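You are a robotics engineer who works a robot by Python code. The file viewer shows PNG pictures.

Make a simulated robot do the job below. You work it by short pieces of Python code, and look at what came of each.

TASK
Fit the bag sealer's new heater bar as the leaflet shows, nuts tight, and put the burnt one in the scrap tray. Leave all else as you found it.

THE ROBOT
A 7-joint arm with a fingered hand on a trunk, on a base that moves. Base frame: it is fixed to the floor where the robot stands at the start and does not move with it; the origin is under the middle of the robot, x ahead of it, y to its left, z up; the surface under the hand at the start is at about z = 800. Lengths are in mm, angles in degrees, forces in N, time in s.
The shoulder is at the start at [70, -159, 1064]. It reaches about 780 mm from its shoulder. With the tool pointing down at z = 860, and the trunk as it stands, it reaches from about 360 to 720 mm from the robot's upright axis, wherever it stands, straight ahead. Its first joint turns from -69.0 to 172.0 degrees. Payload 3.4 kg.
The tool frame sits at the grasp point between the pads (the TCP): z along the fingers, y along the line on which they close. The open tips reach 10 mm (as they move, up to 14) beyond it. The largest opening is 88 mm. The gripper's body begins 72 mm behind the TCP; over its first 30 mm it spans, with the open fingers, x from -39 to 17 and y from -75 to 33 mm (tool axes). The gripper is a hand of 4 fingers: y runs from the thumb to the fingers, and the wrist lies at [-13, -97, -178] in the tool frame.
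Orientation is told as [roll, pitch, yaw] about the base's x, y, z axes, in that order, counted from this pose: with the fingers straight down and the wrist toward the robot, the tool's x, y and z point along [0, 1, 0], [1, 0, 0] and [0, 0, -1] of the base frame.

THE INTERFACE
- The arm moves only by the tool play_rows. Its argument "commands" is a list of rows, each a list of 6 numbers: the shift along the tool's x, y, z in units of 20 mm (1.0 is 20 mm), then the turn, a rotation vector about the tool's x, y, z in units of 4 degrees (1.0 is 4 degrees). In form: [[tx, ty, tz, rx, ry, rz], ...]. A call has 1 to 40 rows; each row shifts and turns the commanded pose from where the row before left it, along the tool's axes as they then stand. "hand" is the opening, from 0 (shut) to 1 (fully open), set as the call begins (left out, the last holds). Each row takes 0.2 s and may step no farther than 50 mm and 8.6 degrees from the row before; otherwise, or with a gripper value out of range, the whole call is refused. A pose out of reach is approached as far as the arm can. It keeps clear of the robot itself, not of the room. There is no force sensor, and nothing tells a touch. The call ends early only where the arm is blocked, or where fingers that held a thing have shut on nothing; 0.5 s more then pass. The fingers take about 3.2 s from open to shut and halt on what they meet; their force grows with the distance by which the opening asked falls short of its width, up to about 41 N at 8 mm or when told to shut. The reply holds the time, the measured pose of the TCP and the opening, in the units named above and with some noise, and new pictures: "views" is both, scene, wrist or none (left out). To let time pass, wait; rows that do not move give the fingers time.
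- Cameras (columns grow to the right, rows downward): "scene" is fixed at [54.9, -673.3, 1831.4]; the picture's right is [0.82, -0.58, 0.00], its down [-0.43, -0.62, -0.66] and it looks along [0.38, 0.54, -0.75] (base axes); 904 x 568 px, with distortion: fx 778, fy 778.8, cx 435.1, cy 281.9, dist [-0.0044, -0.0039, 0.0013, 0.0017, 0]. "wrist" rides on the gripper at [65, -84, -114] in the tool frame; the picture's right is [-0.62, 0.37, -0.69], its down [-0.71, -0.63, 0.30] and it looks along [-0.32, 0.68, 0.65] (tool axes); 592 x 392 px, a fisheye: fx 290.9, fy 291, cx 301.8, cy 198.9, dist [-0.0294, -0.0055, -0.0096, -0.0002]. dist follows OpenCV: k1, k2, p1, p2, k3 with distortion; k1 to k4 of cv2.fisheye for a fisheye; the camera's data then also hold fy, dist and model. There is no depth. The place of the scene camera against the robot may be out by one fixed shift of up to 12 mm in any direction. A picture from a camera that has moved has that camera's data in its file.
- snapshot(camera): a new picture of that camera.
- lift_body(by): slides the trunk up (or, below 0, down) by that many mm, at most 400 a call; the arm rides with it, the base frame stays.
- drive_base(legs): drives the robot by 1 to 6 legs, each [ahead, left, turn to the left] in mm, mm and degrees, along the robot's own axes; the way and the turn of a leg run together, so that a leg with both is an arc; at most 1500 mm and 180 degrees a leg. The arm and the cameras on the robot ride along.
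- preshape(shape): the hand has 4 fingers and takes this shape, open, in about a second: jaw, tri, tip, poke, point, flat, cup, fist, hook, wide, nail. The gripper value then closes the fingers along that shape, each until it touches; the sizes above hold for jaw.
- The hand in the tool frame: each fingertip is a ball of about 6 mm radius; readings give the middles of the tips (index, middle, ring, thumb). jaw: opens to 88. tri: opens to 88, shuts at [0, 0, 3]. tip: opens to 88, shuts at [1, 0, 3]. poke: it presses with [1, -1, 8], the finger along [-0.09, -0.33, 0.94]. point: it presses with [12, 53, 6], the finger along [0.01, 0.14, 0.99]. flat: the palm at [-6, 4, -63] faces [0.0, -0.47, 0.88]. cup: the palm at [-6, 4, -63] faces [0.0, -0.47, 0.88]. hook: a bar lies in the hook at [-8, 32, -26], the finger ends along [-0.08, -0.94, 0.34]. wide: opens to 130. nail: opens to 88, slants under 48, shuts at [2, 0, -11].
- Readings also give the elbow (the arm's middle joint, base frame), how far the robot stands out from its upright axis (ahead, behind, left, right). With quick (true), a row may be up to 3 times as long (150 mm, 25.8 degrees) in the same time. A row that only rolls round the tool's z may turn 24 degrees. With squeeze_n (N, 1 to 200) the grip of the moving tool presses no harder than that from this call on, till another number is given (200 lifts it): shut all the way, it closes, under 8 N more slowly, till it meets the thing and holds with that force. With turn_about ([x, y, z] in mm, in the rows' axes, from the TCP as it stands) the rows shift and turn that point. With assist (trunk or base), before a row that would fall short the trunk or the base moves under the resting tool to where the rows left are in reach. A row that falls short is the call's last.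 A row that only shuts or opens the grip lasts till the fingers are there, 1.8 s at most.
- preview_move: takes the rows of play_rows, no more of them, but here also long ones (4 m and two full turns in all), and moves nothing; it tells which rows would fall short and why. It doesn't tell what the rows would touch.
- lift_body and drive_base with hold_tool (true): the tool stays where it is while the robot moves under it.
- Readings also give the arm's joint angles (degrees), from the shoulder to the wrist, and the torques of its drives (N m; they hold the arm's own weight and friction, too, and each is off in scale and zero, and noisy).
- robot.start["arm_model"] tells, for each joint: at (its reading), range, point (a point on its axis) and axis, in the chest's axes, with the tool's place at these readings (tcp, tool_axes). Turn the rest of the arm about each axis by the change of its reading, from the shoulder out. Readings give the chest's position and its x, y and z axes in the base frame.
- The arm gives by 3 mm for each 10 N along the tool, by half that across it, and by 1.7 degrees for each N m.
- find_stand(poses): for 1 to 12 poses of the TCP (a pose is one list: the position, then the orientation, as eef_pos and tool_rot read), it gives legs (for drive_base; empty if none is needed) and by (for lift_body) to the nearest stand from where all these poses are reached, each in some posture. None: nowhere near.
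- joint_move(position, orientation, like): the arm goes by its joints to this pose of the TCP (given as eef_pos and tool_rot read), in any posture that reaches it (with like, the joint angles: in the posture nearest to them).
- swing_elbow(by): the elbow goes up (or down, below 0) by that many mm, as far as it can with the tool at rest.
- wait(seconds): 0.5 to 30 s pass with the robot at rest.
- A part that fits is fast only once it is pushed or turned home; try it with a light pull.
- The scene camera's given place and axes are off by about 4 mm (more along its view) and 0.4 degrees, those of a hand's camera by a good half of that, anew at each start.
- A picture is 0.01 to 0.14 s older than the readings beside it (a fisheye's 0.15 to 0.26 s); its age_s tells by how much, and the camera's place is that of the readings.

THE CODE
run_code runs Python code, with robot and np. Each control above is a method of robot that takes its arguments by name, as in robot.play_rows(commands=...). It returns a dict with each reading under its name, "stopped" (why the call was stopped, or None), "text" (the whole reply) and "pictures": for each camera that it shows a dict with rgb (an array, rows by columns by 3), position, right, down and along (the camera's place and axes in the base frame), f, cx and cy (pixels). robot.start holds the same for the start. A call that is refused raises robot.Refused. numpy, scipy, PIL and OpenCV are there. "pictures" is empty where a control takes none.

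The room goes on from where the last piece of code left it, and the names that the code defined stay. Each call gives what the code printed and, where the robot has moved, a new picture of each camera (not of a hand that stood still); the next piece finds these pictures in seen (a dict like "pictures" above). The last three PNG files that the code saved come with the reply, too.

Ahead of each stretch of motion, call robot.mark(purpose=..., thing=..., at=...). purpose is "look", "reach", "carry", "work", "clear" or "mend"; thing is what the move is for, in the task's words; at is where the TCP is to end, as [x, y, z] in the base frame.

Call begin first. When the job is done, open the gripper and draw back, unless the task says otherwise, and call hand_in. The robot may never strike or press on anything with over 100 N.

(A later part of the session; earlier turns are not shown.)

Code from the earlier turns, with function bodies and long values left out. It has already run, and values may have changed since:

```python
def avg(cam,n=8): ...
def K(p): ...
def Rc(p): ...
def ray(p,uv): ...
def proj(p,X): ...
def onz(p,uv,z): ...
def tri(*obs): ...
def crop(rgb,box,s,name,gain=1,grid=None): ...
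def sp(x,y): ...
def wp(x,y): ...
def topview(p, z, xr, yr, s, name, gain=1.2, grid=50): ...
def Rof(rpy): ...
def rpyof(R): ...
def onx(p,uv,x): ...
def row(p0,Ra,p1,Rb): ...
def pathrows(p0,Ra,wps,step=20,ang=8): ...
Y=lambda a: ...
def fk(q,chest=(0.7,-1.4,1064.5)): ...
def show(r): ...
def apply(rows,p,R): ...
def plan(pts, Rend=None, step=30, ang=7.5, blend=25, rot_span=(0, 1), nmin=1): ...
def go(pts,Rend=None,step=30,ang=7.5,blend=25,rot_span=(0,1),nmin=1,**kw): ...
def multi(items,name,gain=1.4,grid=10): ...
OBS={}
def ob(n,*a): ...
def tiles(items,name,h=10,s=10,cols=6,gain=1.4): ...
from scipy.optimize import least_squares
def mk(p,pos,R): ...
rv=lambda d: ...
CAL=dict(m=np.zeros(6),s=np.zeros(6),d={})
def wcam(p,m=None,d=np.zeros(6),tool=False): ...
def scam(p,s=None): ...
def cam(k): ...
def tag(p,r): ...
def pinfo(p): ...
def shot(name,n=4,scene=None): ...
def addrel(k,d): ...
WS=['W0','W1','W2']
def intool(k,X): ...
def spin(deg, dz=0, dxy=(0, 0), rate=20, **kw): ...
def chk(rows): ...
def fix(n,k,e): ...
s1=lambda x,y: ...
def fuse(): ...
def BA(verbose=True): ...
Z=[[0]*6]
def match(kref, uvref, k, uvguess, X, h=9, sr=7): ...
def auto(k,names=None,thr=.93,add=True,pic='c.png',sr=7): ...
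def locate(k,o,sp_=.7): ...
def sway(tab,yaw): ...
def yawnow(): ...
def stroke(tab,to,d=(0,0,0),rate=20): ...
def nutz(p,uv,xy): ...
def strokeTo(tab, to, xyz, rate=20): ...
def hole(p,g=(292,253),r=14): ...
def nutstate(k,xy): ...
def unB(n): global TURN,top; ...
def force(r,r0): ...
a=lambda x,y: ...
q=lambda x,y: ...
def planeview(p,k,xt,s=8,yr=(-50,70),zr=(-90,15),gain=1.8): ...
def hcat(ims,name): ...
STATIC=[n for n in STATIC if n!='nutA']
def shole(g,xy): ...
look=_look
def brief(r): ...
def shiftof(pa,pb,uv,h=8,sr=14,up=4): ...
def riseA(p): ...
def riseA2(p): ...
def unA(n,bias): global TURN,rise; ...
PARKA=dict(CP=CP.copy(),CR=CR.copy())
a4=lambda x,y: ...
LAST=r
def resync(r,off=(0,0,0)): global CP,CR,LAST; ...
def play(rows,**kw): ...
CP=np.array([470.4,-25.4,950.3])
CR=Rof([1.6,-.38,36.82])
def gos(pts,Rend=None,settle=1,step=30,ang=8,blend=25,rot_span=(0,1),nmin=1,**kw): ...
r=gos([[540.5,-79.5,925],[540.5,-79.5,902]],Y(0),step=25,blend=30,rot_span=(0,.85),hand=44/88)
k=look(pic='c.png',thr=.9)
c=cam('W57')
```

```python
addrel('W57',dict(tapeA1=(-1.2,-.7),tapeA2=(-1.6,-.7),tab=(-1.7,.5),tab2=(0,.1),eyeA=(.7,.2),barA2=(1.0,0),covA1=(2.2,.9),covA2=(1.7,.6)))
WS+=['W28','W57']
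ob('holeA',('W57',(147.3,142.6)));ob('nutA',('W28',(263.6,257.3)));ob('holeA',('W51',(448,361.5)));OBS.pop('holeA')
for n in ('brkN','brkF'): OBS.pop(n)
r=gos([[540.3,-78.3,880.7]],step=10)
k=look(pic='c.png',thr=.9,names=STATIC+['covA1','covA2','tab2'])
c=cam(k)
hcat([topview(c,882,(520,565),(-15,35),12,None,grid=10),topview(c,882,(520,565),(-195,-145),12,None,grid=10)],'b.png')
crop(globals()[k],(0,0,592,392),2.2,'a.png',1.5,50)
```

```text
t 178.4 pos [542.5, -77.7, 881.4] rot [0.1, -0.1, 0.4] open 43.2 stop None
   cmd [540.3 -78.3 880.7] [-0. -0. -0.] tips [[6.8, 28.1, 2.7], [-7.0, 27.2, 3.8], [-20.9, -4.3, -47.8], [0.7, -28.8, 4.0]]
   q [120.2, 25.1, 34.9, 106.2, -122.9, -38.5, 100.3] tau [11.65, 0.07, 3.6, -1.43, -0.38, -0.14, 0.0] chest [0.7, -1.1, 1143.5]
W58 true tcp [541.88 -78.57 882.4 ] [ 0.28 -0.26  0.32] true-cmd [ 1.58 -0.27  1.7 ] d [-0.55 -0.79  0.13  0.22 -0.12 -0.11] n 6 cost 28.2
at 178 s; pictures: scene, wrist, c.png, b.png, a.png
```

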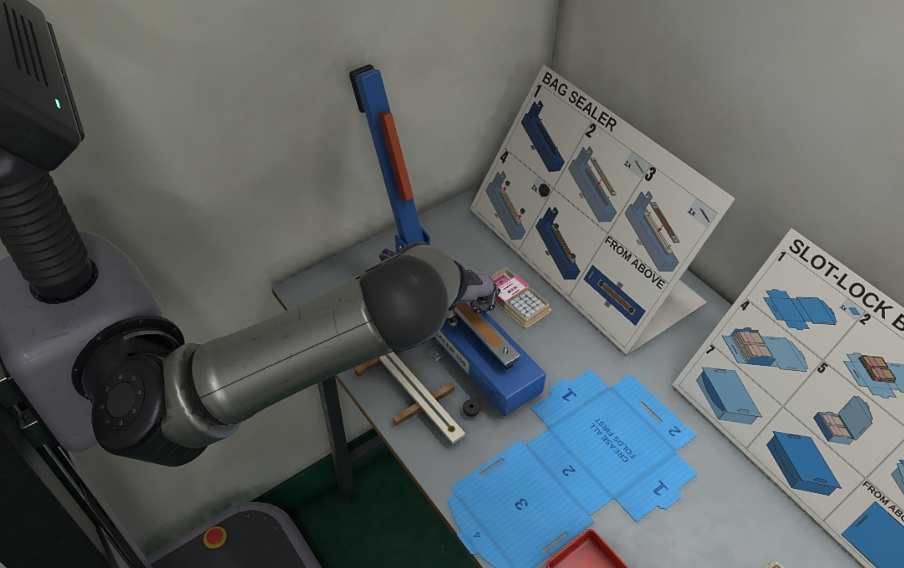

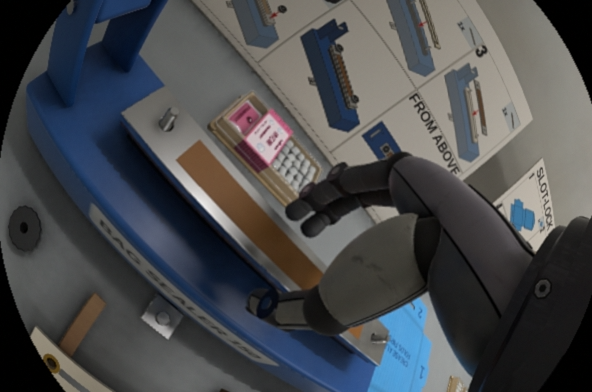

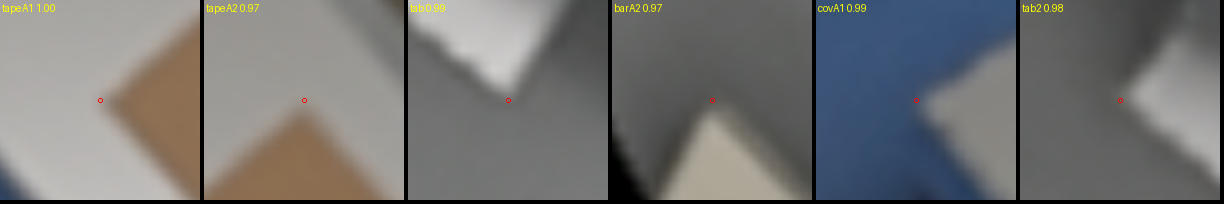

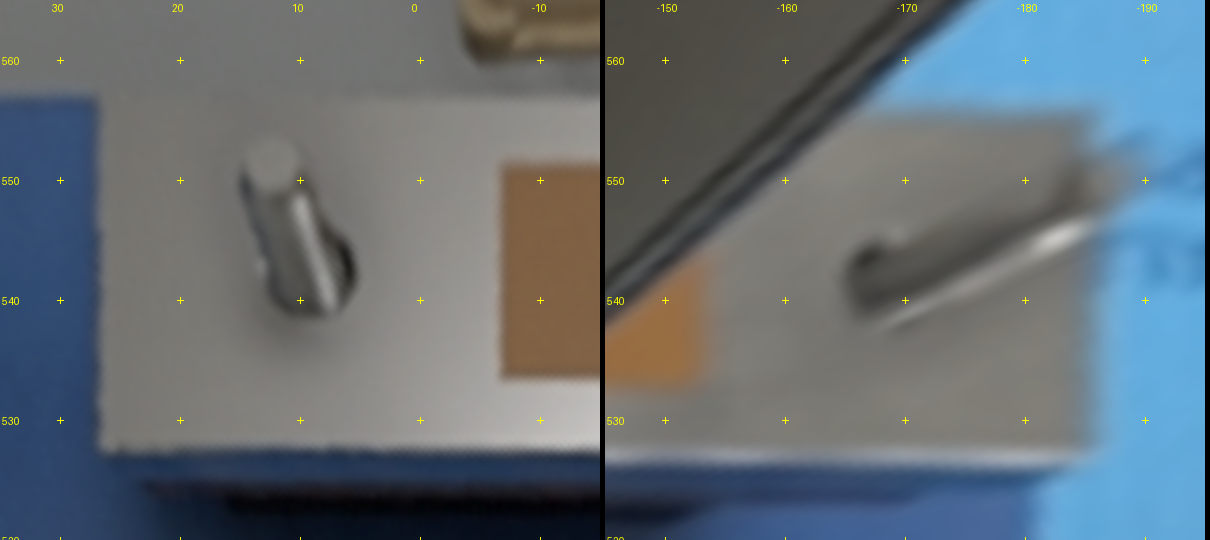

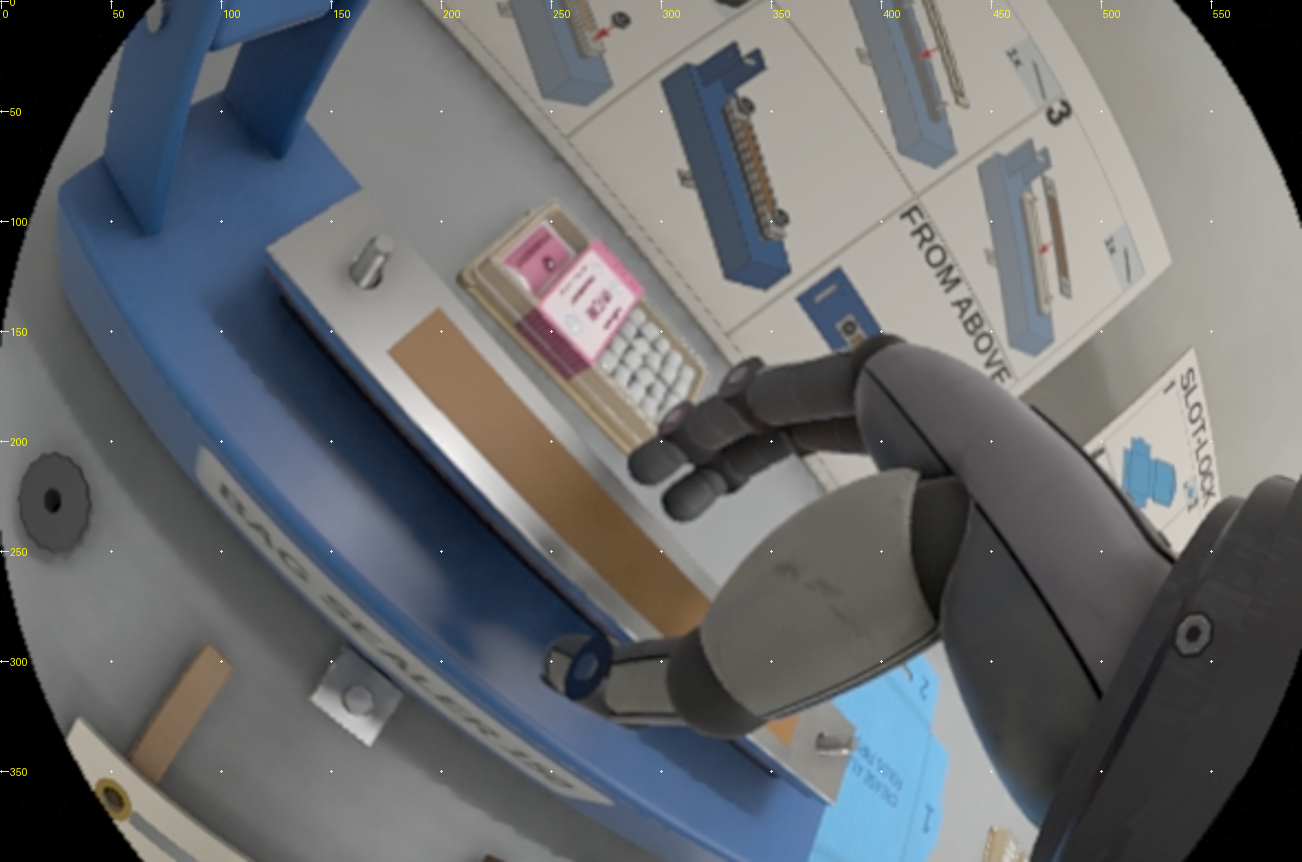

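```python
r=play(plan([CP+[0,0,-.8]])+Z*3,hand=.15,squeeze_n=15)
k=look(names=['tab','tab2','barA2','eyeA'],thr=.9)
COV0=k
multi([(globals()[k],(230,190,340,325),7)],'a.png',1.7)
```

```text
t 180.1 pos [542.4, -78.7, 881.8] rot [0.1, -0.1, 0.4] open 24.5 stop None
   cmd [540.3 -78.3 879.9] [-0. -0. -0.] tips [[8.2, 19.0, 2.4], [-6.1, 19.2, 2.6], [-22.2, -4.8, -53.1], [-0.2, -18.1, 1.9]]
   q [120.1, 25.1, 34.8, 106.1, -123.2, -38.4, 100.4] tau [11.92, -0.84, 3.38, -1.61, -0.22, -0.01, -0.02] chest [0.7, -1.2, 1143.5]
W59 true tcp [542.21 -78.51 881.86] [ 0.03 -0.12  0.41] true-cmd [ 1.91 -0.21  1.96] d [-0.61  0.34  0.01  0.01  0.04  0.04] n 2 cost 4.5
at 180 s; pictures: scene, wrist, a.png
```

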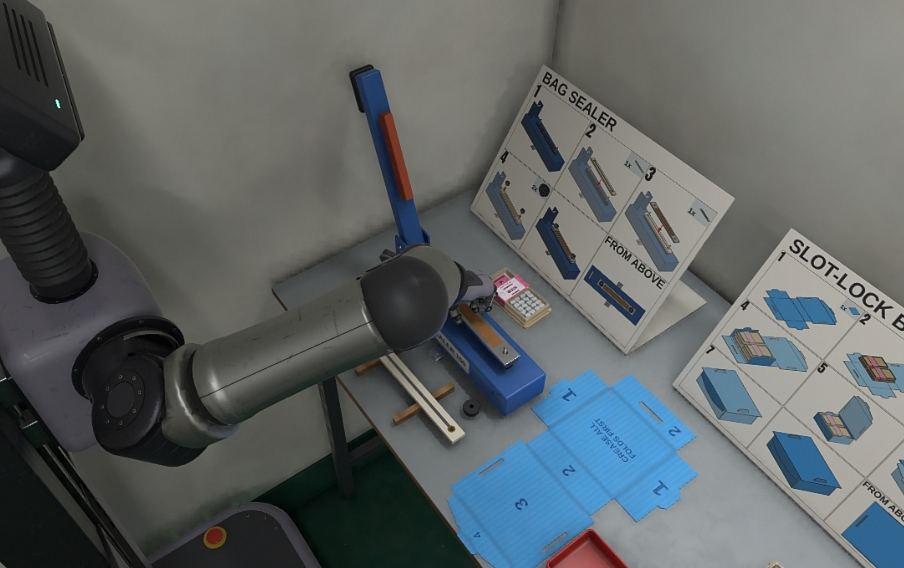

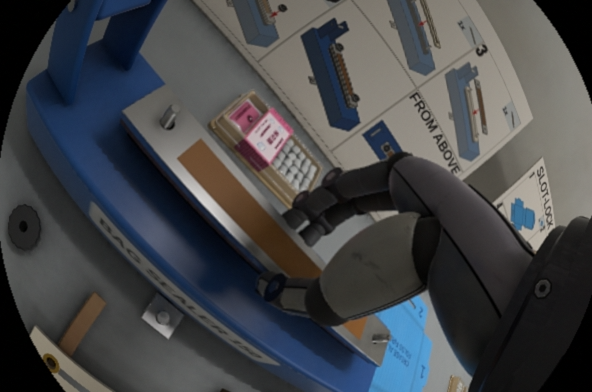

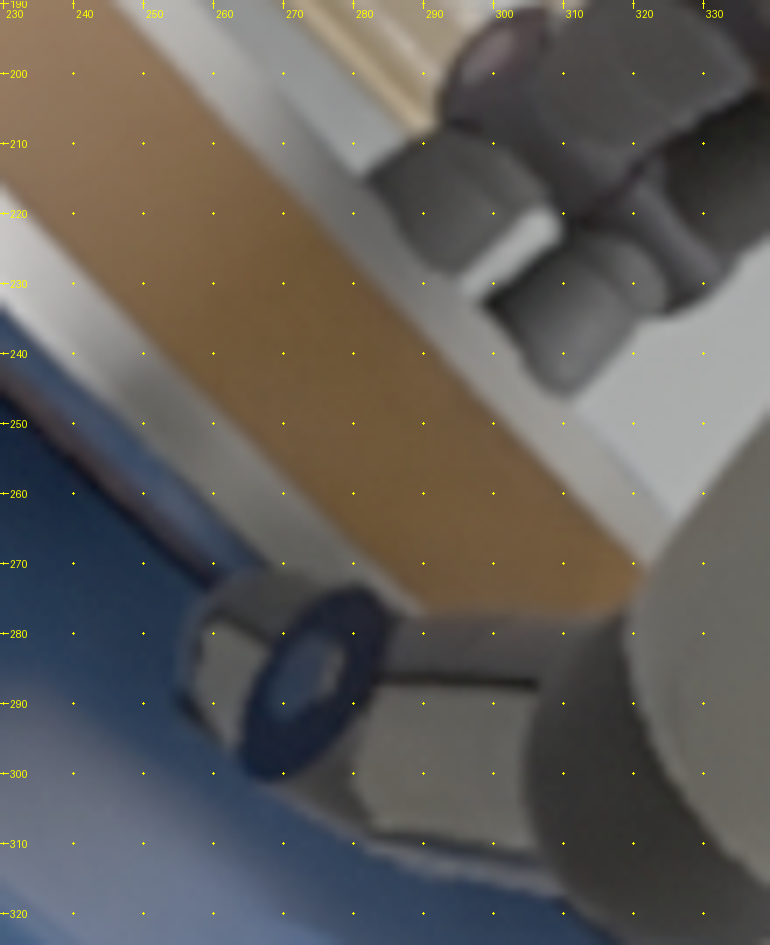

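```python
robot.mark(purpose='carry',thing='cover strip',at=[372,-79,819.5])
r0=LAST
r=gos([CP+[0,0,26]],step=6)
print(force(r,r0))
k=look(names=['tab','tab2','barA2','eyeA'],thr=.9)
for uv in [(122,113),(177,160),(200,141),(378,362)]: print(shiftof(W59,globals()[k],uv))
crop(globals()[k],(0,0,592,392),2.2,'a.png',1.5,50)
```

```text
t 181.7 pos [542.5, -78.4, 907.5] rot [0.1, -0.1, 0.4] open 24.5 stop None
   cmd [540.3 -78.3 905.9] [-0. -0. -0.] tips [[7.3, 18.8, 2.4], [-6.1, 19.2, 2.6], [-21.0, -3.9, -54.6], [-0.9, -18.9, 1.5]]
   q [124.5, 25.5, 34.7, 107.4, -117.6, -38.3, 96.4] tau [12.42, 0.09, 3.69, -1.93, -0.2, -0.02, -0.04] chest [0.7, -1.1, 1143.5]
[ 0.58  0.3  -1.6 ]
W60 true tcp [542.32 -77.89 907.68] [ 0.02 -0.12  0.47] true-cmd [2.02 0.41 1.78] d [ 0.02  0.1   0.02 -0.02 -0.01 -0.04] n 4 cost 4.2
(array([-2. ,  0.5]), 0.94)
(array([0. , 1.5]), 1.0)
(array([-0.25,  0.75]), 1.0)
(array([-1.75, -3.5 ]), 0.79)
at 182 s; pictures: scene, wrist, a.png
```

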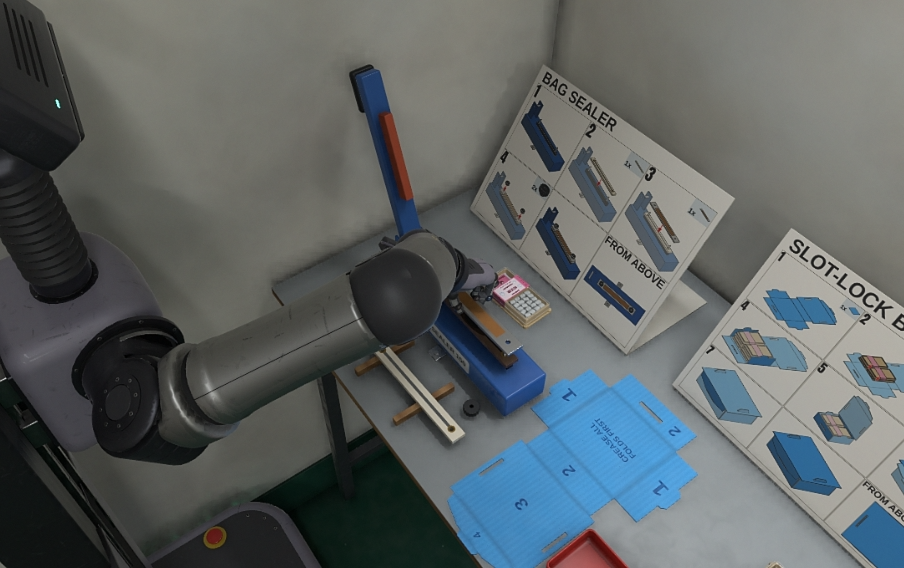

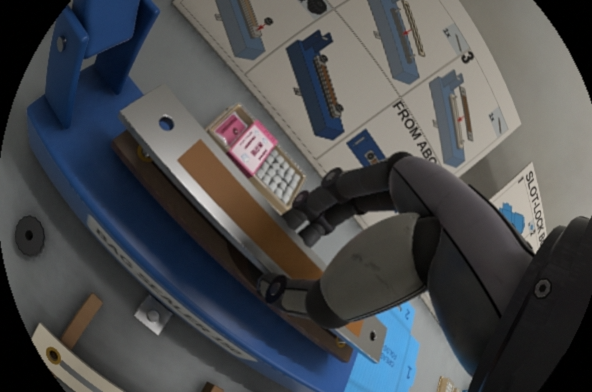

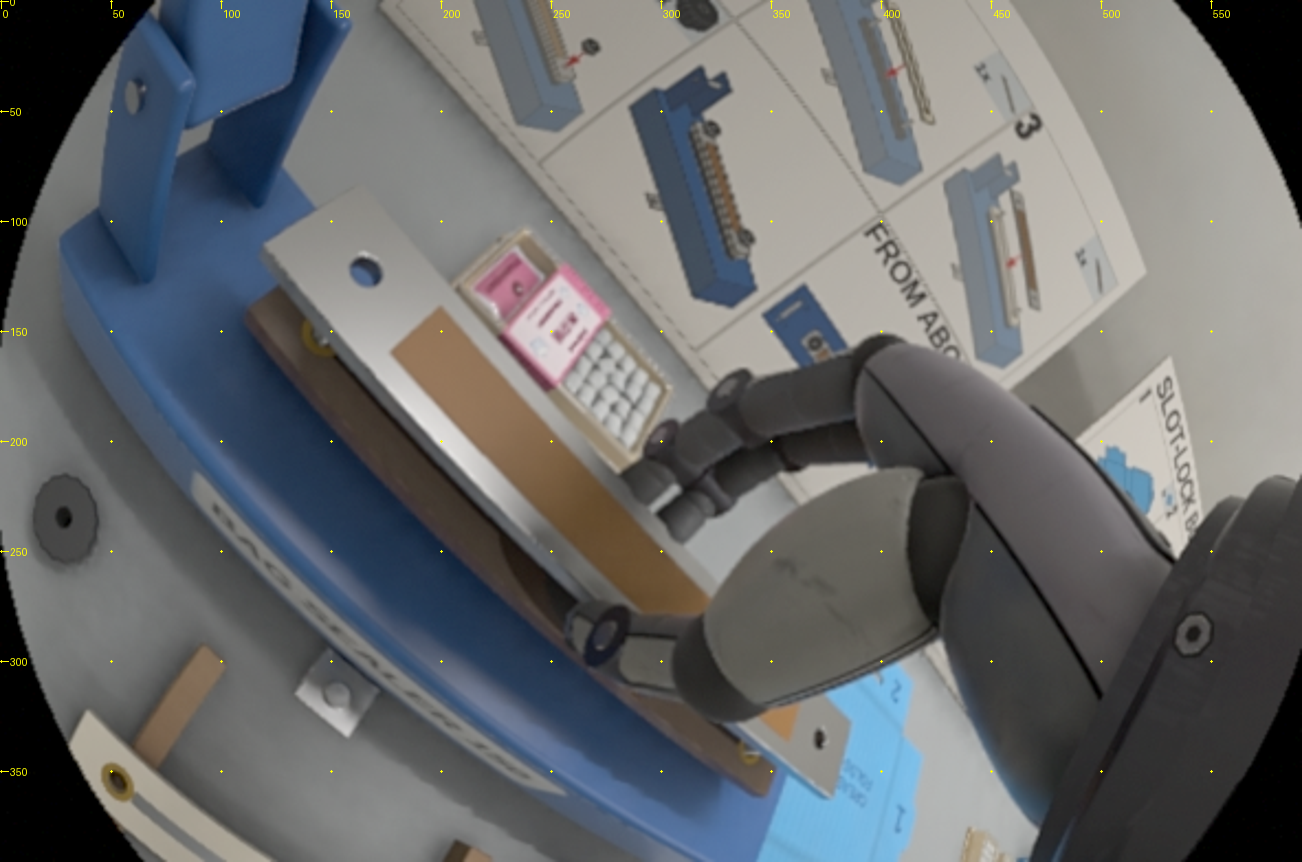

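```python
multi([(W60,(110,75,215,175),7),(W60,(335,305,395,370),8)],'a.png',1.3)
multi([(W59,(110,75,215,175),7),(W59,(335,305,395,370),8)],'b.png',1.3)
```

```text
at 182 s; pictures: a.png, b.png
```

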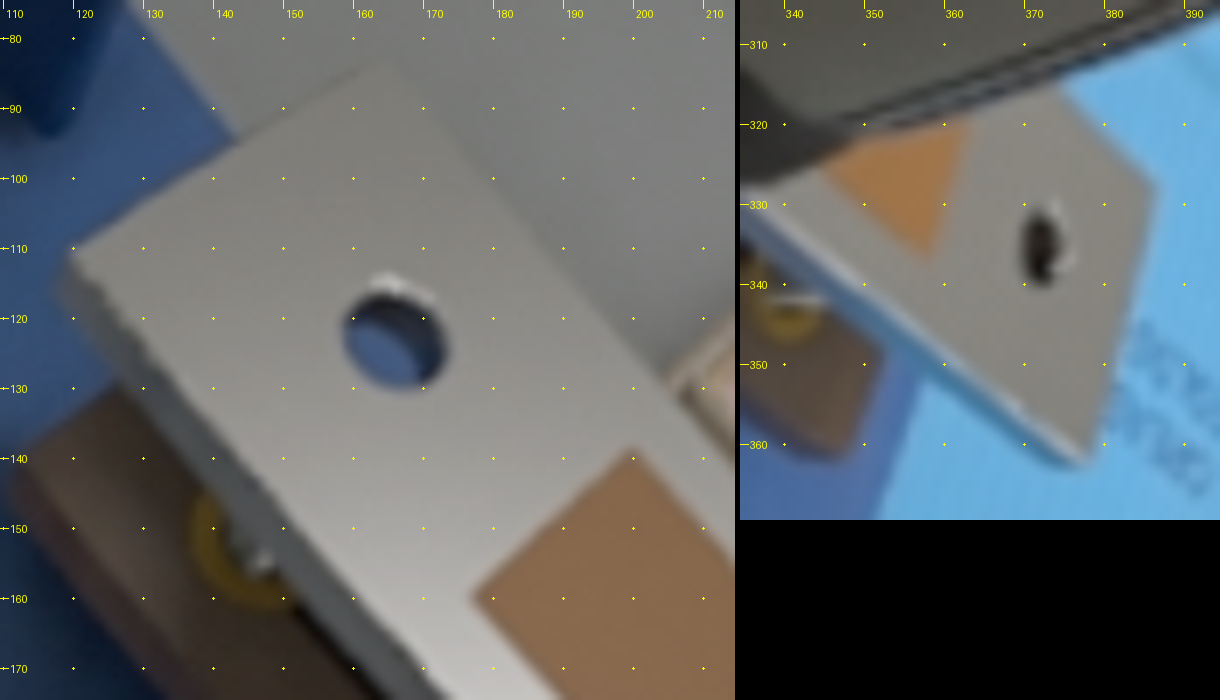

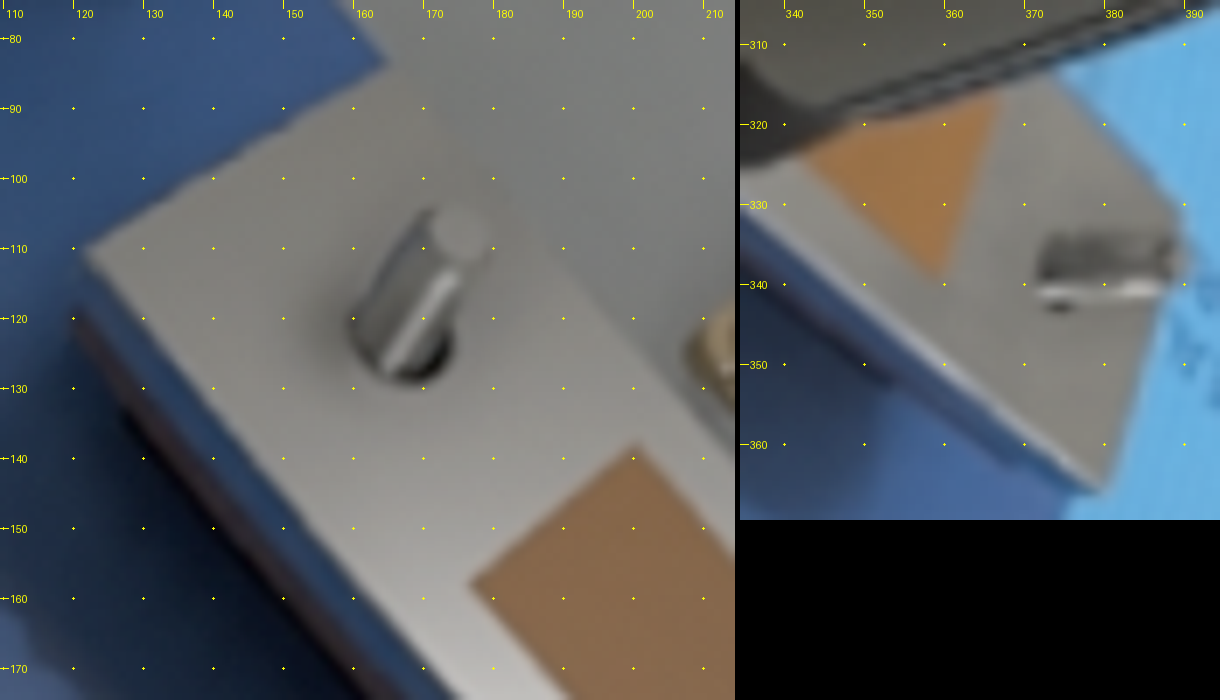

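```python
cv59=dict(cA1=(121.2,110.7),cA2=(165.5,83.0),hA=(166.6,122.0),tA1=(176.0,158.0),tA2=(200.7,137.2),tB1=(359.2,340.3),cB1=(380.2,366.0),cB2=(389.7,331.0))
cv60=dict(cA1=(118.7,110.3),cA2=(164.3,83.0),hA=(165.9,122.9),tA1=(176.3,159.6),tA2=(200.0,138.2),tB1=(358.2,337.7),cB1=(378.2,362.7),cB2=(387.0,327.7),hB=(372.9,335.5))
ct=wcam(W59,tool=True)
for z in (0,.7,1.4,2):
    print(z,{n:onz(ct,u,z)[:2].round(1).tolist() for n,u in cv59.items()})
COVM=dict(cA1=(107,-15,0),cA2=(107,15,0),hA=(90,0,0),hB=(-90,0,0),cB1=(-107,-15,0),cB2=(-107,15,0),tA1=(74,-9,-.3),tA2=(74,9,-.3),tB1=(-74,-9,-.3),tB2=(-74,9,-.3))
def fitpart(M,o,p,x0=(0,0,0,0,0,0),w=None):
    ct=wcam(p,tool=True);X=np.array([M[n] for n in o],float);uv=np.array(list(o.values()))
    f=lambda x:np.r_[((proj(ct,X@rv(x[3:]).T+x[:3])-uv)/.4).ravel(),x[3:]/8]
    s=least_squares(f,np.array(x0,float));sd=np.sqrt(np.diag(np.linalg.inv(s.jac.T@s.jac)))
    print('in tool',s.x,'sd',sd,'max res px',np.abs(s.fun[:-3]).max()*.4);return s.x
x59=fitpart(COVM,cv59,W59);x60=fitpart(COVM,cv60,W60)
```

```text
0 {'cA1': [105.5, -13.5], 'cA2': [105.8, 16.2], 'hA': [88.1, 1.4], 'tA1': [72.1, -7.6], 'tA2': [71.9, 10.7], 'tB1': [-75.9, -9.6], 'cB1': [-108.9, -15.3], 'cB2': [-108.6, 13.7]}
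0.7 {'cA1': [105.8, -13.1], 'cA2': [106.0, 16.8], 'hA': [88.2, 1.9], 'tA1': [72.2, -7.2], 'tA2': [72.0, 11.3], 'tB1': [-76.8, -9.2], 'cB1': [-110.0, -14.9], 'cB2': [-109.7, 14.3]}
1.4 {'cA1': [106.1, -12.7], 'cA2': [106.3, 17.4], 'hA': [88.4, 2.4], 'tA1': [72.2, -6.7], 'tA2': [72.0, 11.9], 'tB1': [-77.7, -8.8], 'cB1': [-111.1, -14.5], 'cB2': [-110.8, 14.8]}
2 {'cA1': [106.3, -12.3], 'cA2': [106.5, 18.0], 'hA': [88.5, 2.9], 'tA1': [72.3, -6.3], 'tA2': [72.1, 12.3], 'tB1': [-78.5, -8.4], 'cB1': [-112.1, -14.2], 'cB2': [-111.7, 15.4]}
in tool [-2.08 -0.13 -0.6   0.69  0.54  0.26] sd [0.13 0.18 0.23 0.54 0.18 0.13] max res px 0.9339256407377263
in tool [-2.49  0.05 -0.46  2.27  2.02 -1.28] sd [0.12 0.18 0.23 0.53 0.17 0.13] max res px 0.746809463692685
at 182 s; pictures: none, as the robot has not moved
```

```python
r=gos([[480,-78,906],[370.3,-77,850],[370.3,-77,829]],step=22,blend=30)
k=look(names=['tab','tab2','barA2','eyeA','barA1','eyeB','barB1','barB2'],thr=.88,pic='c.png')
def track(pa,oa,pb,h=7,sr=10,thr=.85):
    o={}
    for n,uv in oa.items():
        s,m=shiftof(pa,pb,uv,h=h,sr=sr,up=6)
        if m>thr:o[n]=tuple(np.array(uv)+s)
    return o
def partworld(k,M,x,names):
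    p=globals()[k];d=CAL['d'].get(k,np.zeros(6));R=rv(d[3:])@p['tR'];t=p['tp']+d[:3]
    return {n:(R@(rv(x[3:])@np.array(M[n],float)+x[:3])+t).round(2) for n in names}
o=track(W60,cv60,globals()[k]);print(list(o));x=fitpart(COVM,o,globals()[k]);print(partworld(k,COVM,x,['hA','hB']))
crop(globals()[k],(0,0,592,392),2.2,'a.png',1.5,50)
```

```text
t 184.5 pos [372.8, -77.5, 829.8] rot [0.1, -0.1, 0.4] open 24.2 stop None
   cmd [370.3 -77.  829. ] [-0. -0. -0.] tips [[7.3, 18.8, 2.4], [-7.8, 18.0, 3.0], [-21.0, -3.9, -54.6], [0.7, -18.4, 1.7]]
   q [113.2, 31.8, 32.3, 138.9, -153.1, -64.3, 129.4] tau [9.13, -0.8, 3.32, 0.34, -0.29, -0.43, 0.08] chest [0.5, -1.2, 1143.5]
W61 true tcp [373.16 -77.68 832.06] [-0.01 -0.44  0.47] true-cmd [ 2.86 -0.68  3.06] d [ 0.21 -0.25  2.03 -0.07 -0.27  0.05] n 3 cost 12.1
['hA', 'tA1', 'tA2', 'tB1', 'hB']
in tool [-2.27  0.55  0.45  0.42  0.76  0.33] sd [0.16 0.39 0.49 1.29 0.44 0.31] max res px 0.29160174472036715
{'hA': array([373.52,  10.05, 832.79]), 'hB': array([ 373.95, -169.93,  830.44])}
at 185 s; pictures: scene, wrist, c.png, a.png
```

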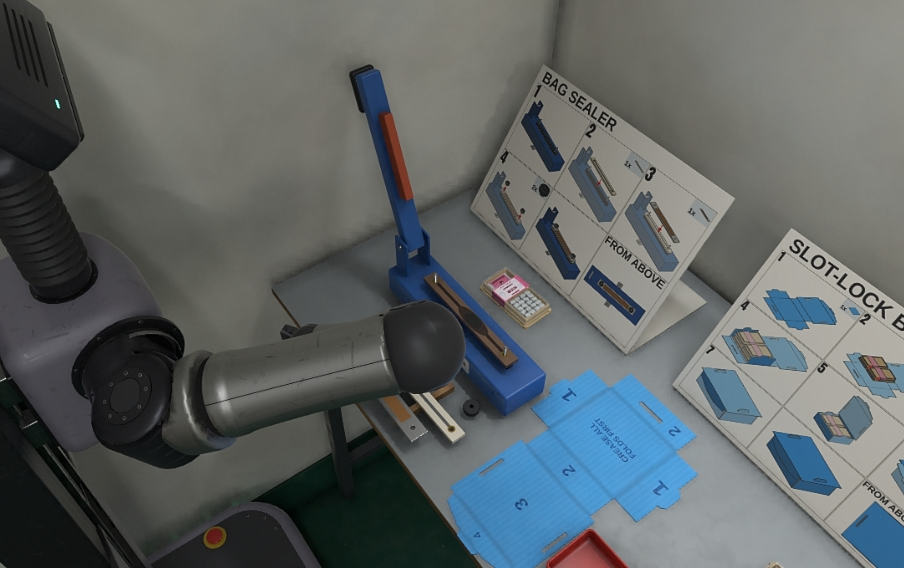

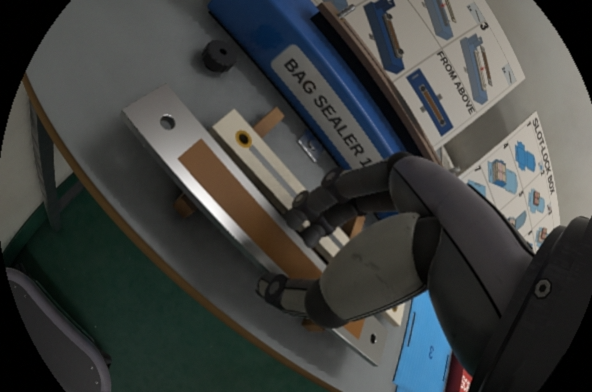

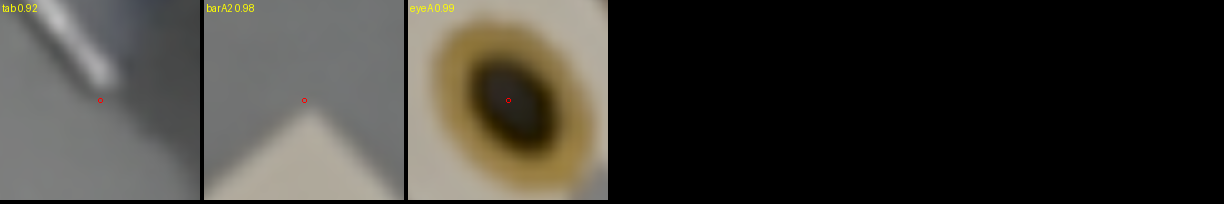

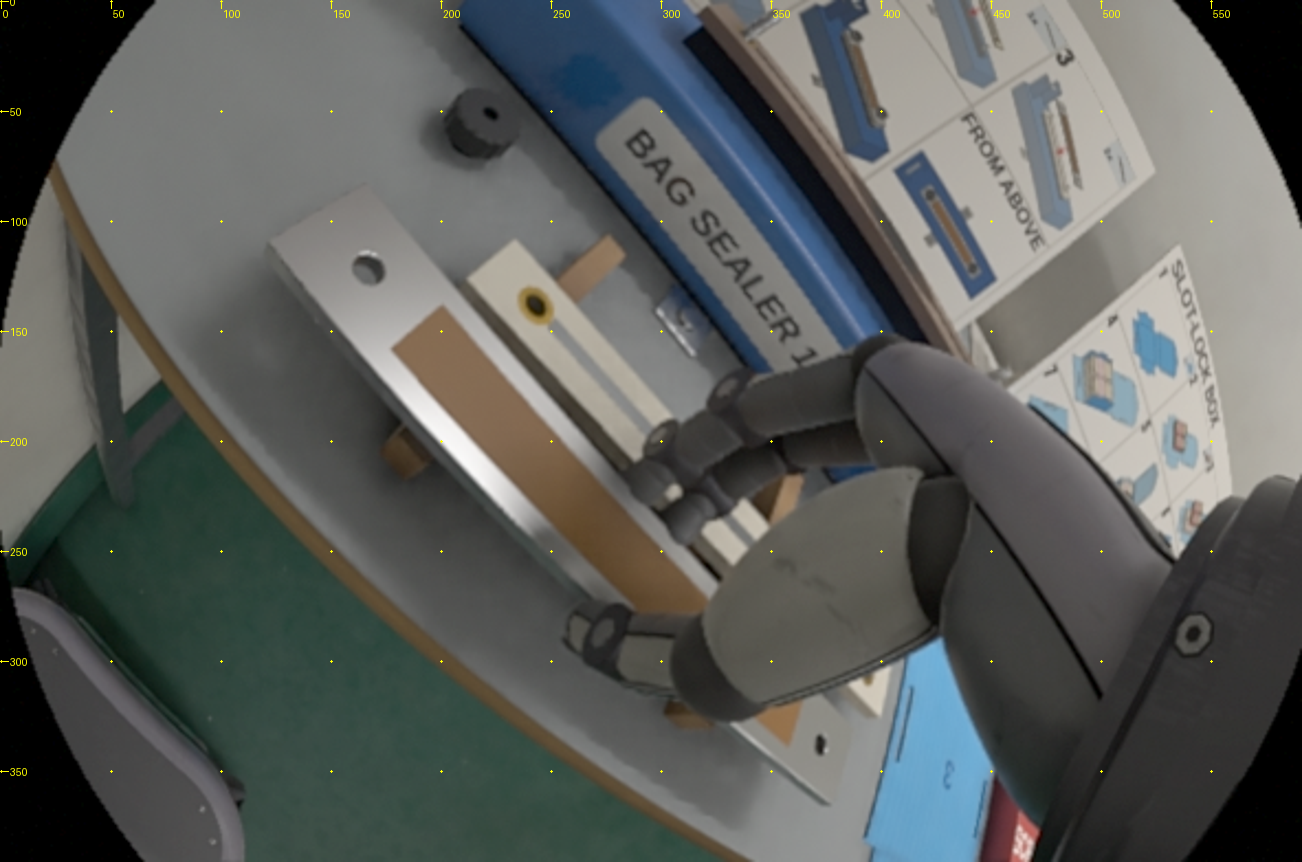

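```python
S4=avg('scene',10)
r0=LAST
r=gos([[368.3,-77,816.8]],step=6)
print(force(r,r0))
k=look(names=['barA2','eyeA','barA1'],thr=.88)
o=track(W60,cv60,globals()[k]);print(list(o));x=fitpart(COVM,o,globals()[k]);print(partworld(k,COVM,x,['hA','hB']))
S5=avg('scene',8)
hcat([topview(cam(k),819,(330,480),(-220,60),4,None,grid=20)],'a.png')
hcat([topview(cam('S5'),819,(330,480),(-220,60),4,None,grid=20)],'b.png')
```

```text
t 185.5 pos [369.5, -76.8, 818.4] rot [0.1, -0.1, 0.4] open 24.2 stop None
   cmd [368.3 -77.  816.8] [-0. -0. -0.] tips [[7.3, 18.8, 2.4], [-7.8, 18.0, 3.0], [-21.0, -3.9, -54.6], [0.7, -18.4, 1.7]]
   q [110.6, 31.2, 32.0, 138.0, -155.3, -65.3, 130.5] tau [9.05, -0.91, 2.94, 0.23, -0.43, -0.42, 0.03] chest [0.2, -1.2, 1143.5]
[-0.76 -0.27  1.05]
W62 true tcp [370.78 -77.34 820.2 ] [ 0.16 -0.21  0.34] true-cmd [ 2.48 -0.34  3.4 ] d [ 0.78 -0.37  1.03  0.06 -0.03 -0.06] n 3 cost 2.3
['hA', 'tA1', 'tA2', 'tB1', 'hB']
in tool [-2.3   0.37  0.3   0.52  0.84  0.32] sd [0.16 0.39 0.49 1.28 0.43 0.31] max res px 0.29453952761232927
{'hA': array([371.13,  10.36, 821.48]), 'hB': array([ 371.18, -169.62,  818.32])}
at 186 s; pictures: scene, wrist, a.png, b.png
```

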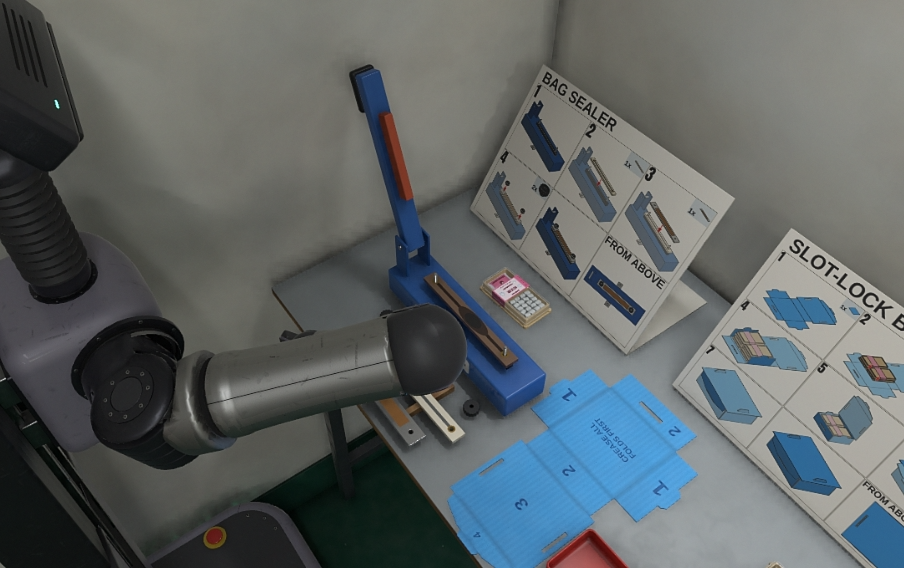

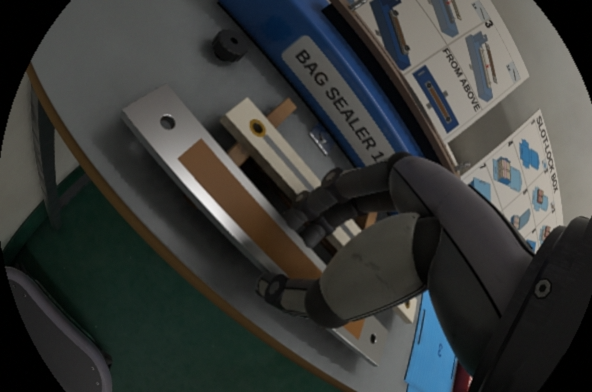

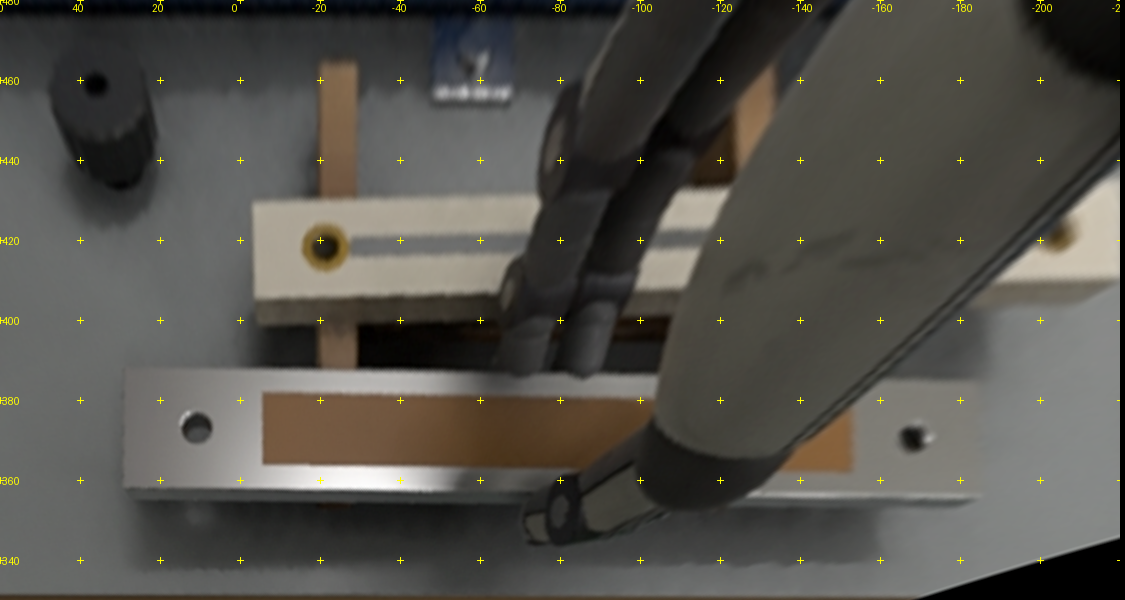

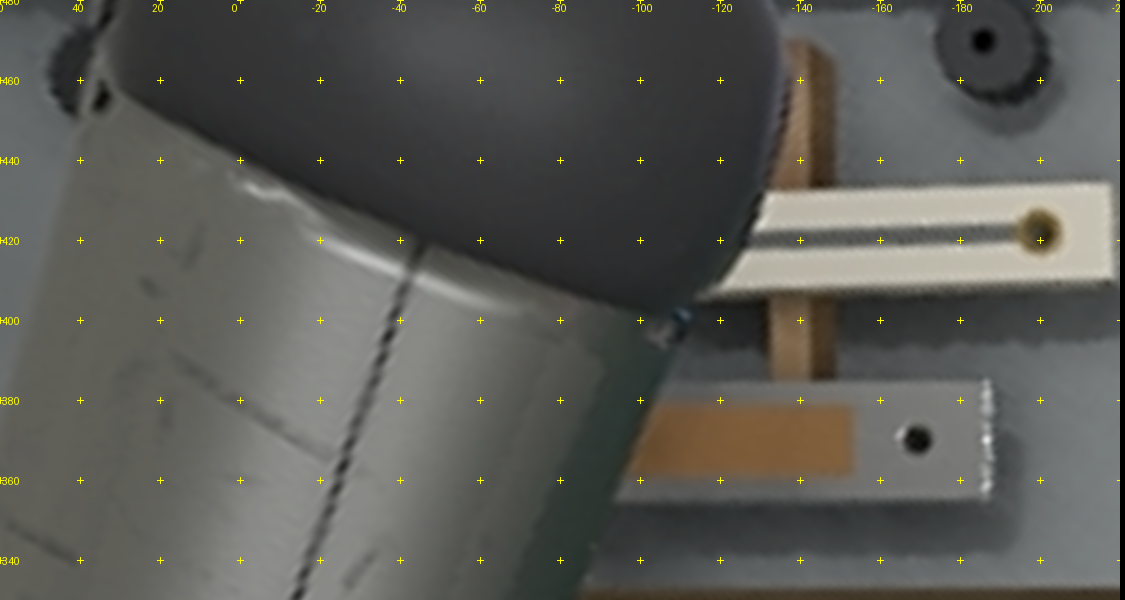

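```python
r=play(plan([CP+[.7,0,-1.6]]));print(force(r,r0))
PARKC=dict(CP=CP.copy(),CR=CR.copy())
robot.mark(purpose='clear',thing='cover strip',at=[371,-77,818])
r=play(Z*3,hand=35/88)
k=look(names=['barA2','eyeA','barA1'],thr=.88);PARKC['k']=k
o=track(W60,cv60,globals()[k]);print(list(o));x=fitpart(COVM,o,globals()[k]);print(partworld(k,COVM,x,['hA','hB']))
hcat([topview(cam(k),819,(330,480),(-220,60),4,None,grid=20)],'a.png')
crop(S4,(410,260,530,380),9,'b.png',1.3,10)
```

```text
t 186.3 pos [369.2, -77.5, 818.4] rot [0.1, -0.2, 0.4] open 24.5 stop None
   cmd [369.  -77.  815.2] [-0. -0. -0.] tips [[7.3, 18.8, 2.4], [-6.8, 17.5, 3.6], [-21.0, -3.9, -54.6], [0.7, -18.4, 1.7]]
   q [110.4, 31.3, 32.0, 137.7, -155.5, -65.1, 130.6] tau [8.31, -0.65, 2.46, -0.23, -0.13, -0.26, -0.02] chest [-0.2, -1.0, 1144.6]
[-1.25 -0.13  4.84]
t 187.7 pos [370.4, -77.7, 817.2] rot [0.1, -0.1, 0.4] open 34.2 stop None
   cmd [369.  -77.  815.2] [-0. -0. -0.] tips [[7.2, 22.2, 2.4], [-6.9, 23.4, 3.3], [-21.0, -3.9, -54.6], [0.7, -24.3, 2.9]]
   q [110.2, 31.2, 31.9, 137.6, -155.6, -65.1, 130.6] tau [9.29, -0.47, 3.06, 0.65, -0.31, -0.26, -0.02] chest [0.4, -1.2, 1142.5]
cam-tcp [370.8  -77.78 816.87] [ 0.09 -0.23  0.38] | eef [370.4 -77.7 817.2] [ 0.1 -0.1  0.4] | cmd [369.  -77.  815.2] [-0. -0. -0.]
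['hA', 'tA1', 'tA2', 'tB1', 'hB']
in tool [-1.95 -0.49 -1.62 -0.31 -0.4   0.67] sd [0.17 0.37 0.48 1.29 0.44 0.3 ] max res px 0.3440192007534222
{'hA': array([370.77,  10.27, 818.  ]), 'hB': array([ 369.86, -169.73,  818.97])}
at 188 s; pictures: scene, wrist, a.png, b.png
```

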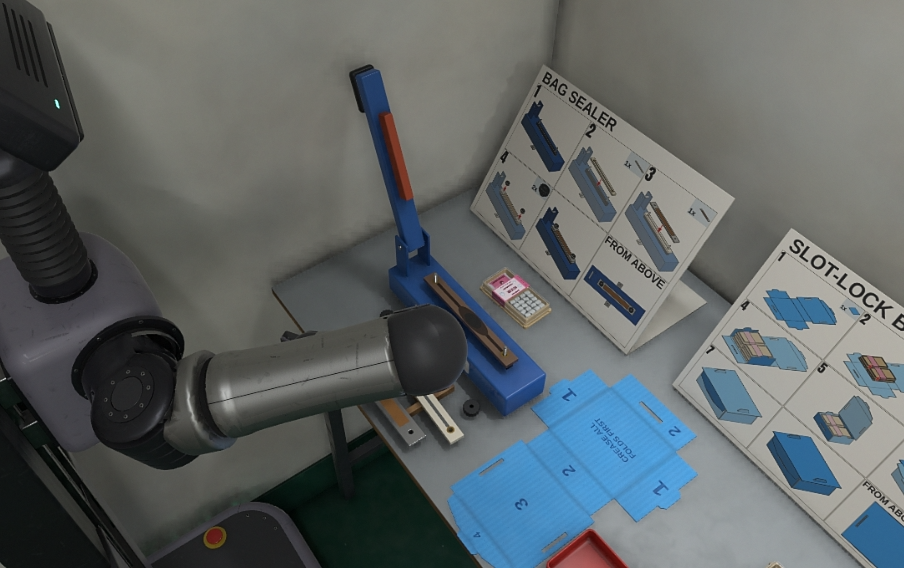

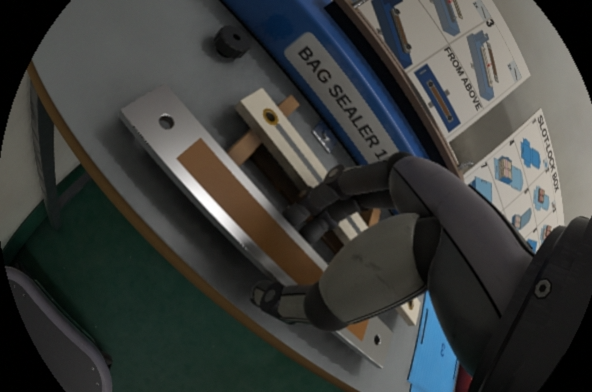

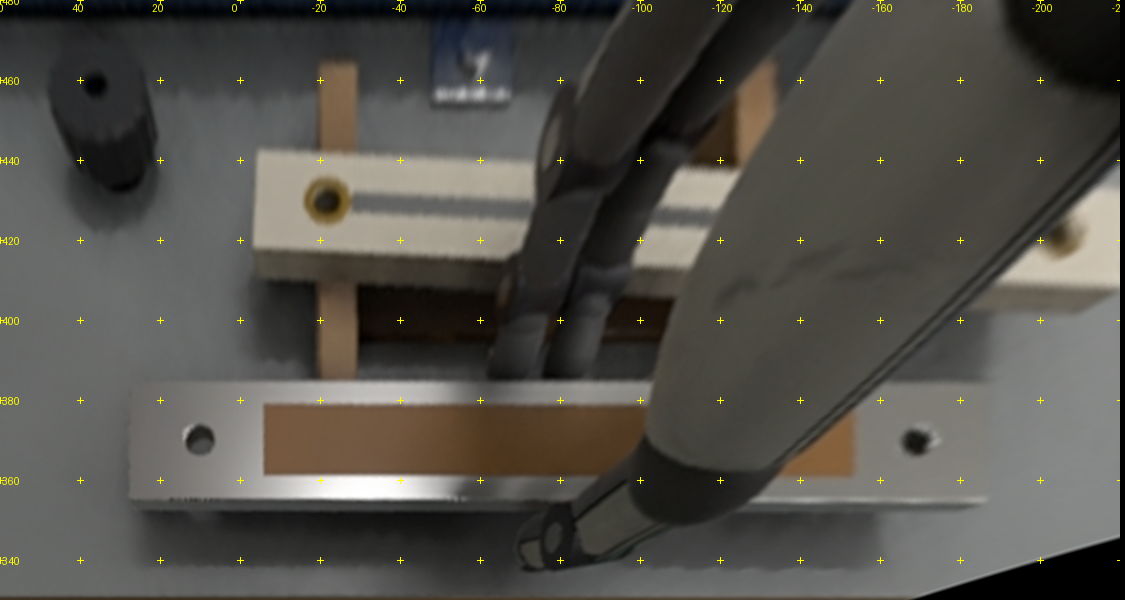

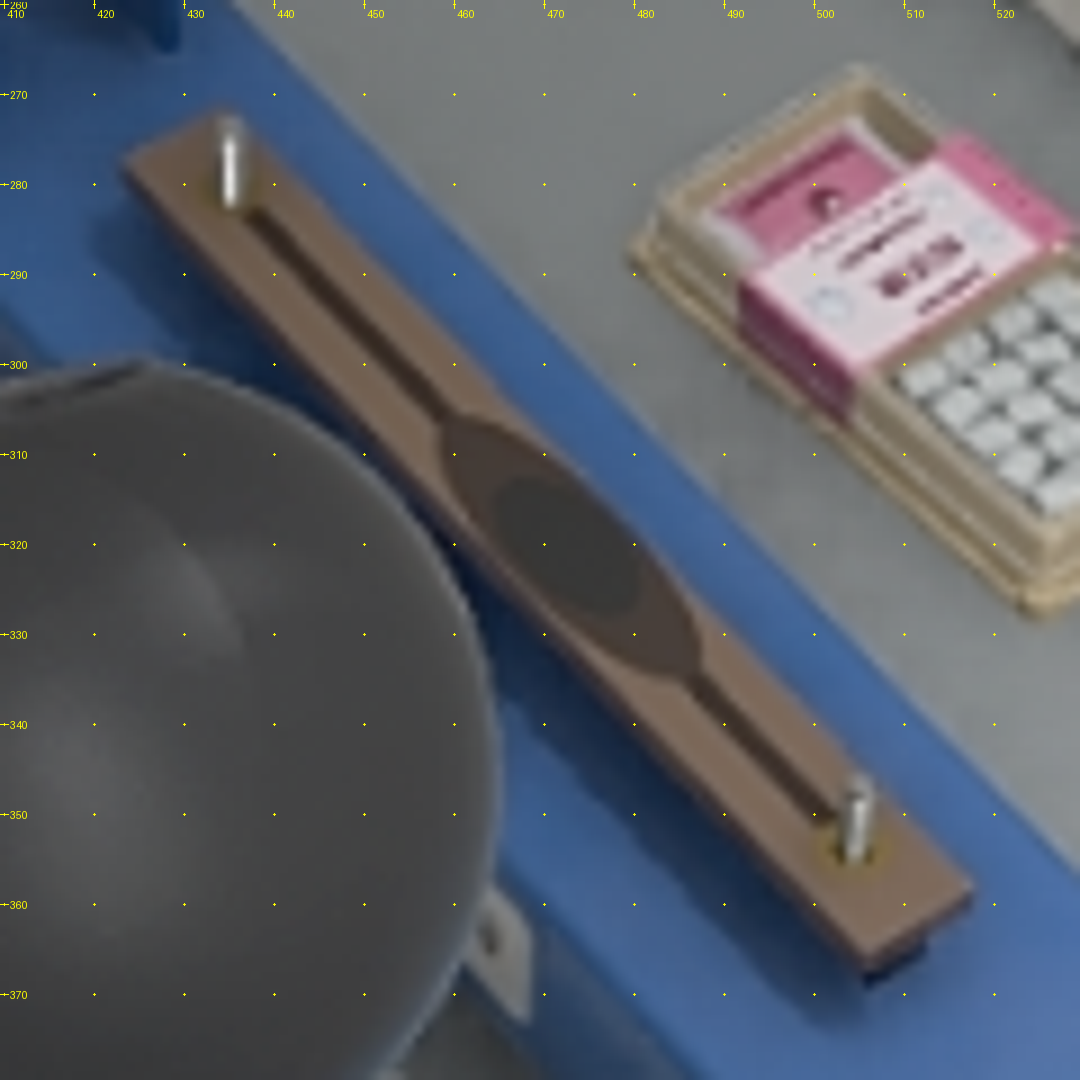

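```python
r=go([[369.3,-77,838]],step=8)
k=look(names=['tab','tab2'],thr=.88)
hcat([topview(cam(k),819,(330,480),(-220,60),4,None,grid=20)],'a.png')
robot.mark(purpose='reach',thing='burnt heater bar',at=[542,-80,876])
r=gos([[440,-78,900],[540.1,-79.6,915],[540.1,-79.6,892]],Y(-.3),step=28,blend=30,hand=38/88)
k=look(names=['tab','tab2','calc'],thr=.9,pic='c.png')
crop(globals()[k],(0,0,592,392),2.2,'b.png',1.5,50)
```

```text
t 188.9 pos [370.6, -77.2, 838.5] rot [0.1, -0.1, 0.4] open 35.5 stop None
   cmd [369.3 -77.  838. ] [-0. -0. -0.] tips [[7.2, 22.2, 2.4], [-7.2, 24.2, 3.1], [-21.5, -5.7, -46.8], [-0.2, -25.4, 2.8]]
   q [114.9, 32.5, 32.7, 140.1, -151.6, -64.3, 128.5] tau [9.64, -0.04, 3.13, 0.64, -0.24, -0.15, -0.06] chest [0.4, -1.2, 1142.5]
cam-tcp [371.08 -76.65 839.69] [ 0.18 -0.19  0.43] | eef [370.6 -77.2 838.5] [ 0.1 -0.1  0.4] | cmd [369.3 -77.  838. ] [-0. -0. -0.]
t 191.6 pos [542.3, -79.0, 893.2] rot [0.0, 0.0, 0.1] open 37.6 stop None
   cmd [540.1 -79.6 892. ] [-0.  -0.  -0.3] tips [[8.3, 25.8, 3.0], [-6.6, 24.8, 2.7], [-21.5, -5.7, -46.8], [-0.2, -25.4, 2.8]]
   q [122.0, 25.7, 34.9, 106.9, -120.6, -38.7, 98.6] tau [11.32, -0.17, 3.72, -2.21, -0.34, -0.01, 0.03] chest [0.7, -1.1, 1142.5]
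W65 true tcp [541.8  -80.18 893.42] [ 0.1  -0.03 -0.03] true-cmd [ 1.7  -0.58  1.42] d [-0.14 -0.55  0.27 -0.04  0.02  0.07] n 2 cost 4.3
at 192 s; pictures: scene, wrist, a.png, c.png, b.png
```

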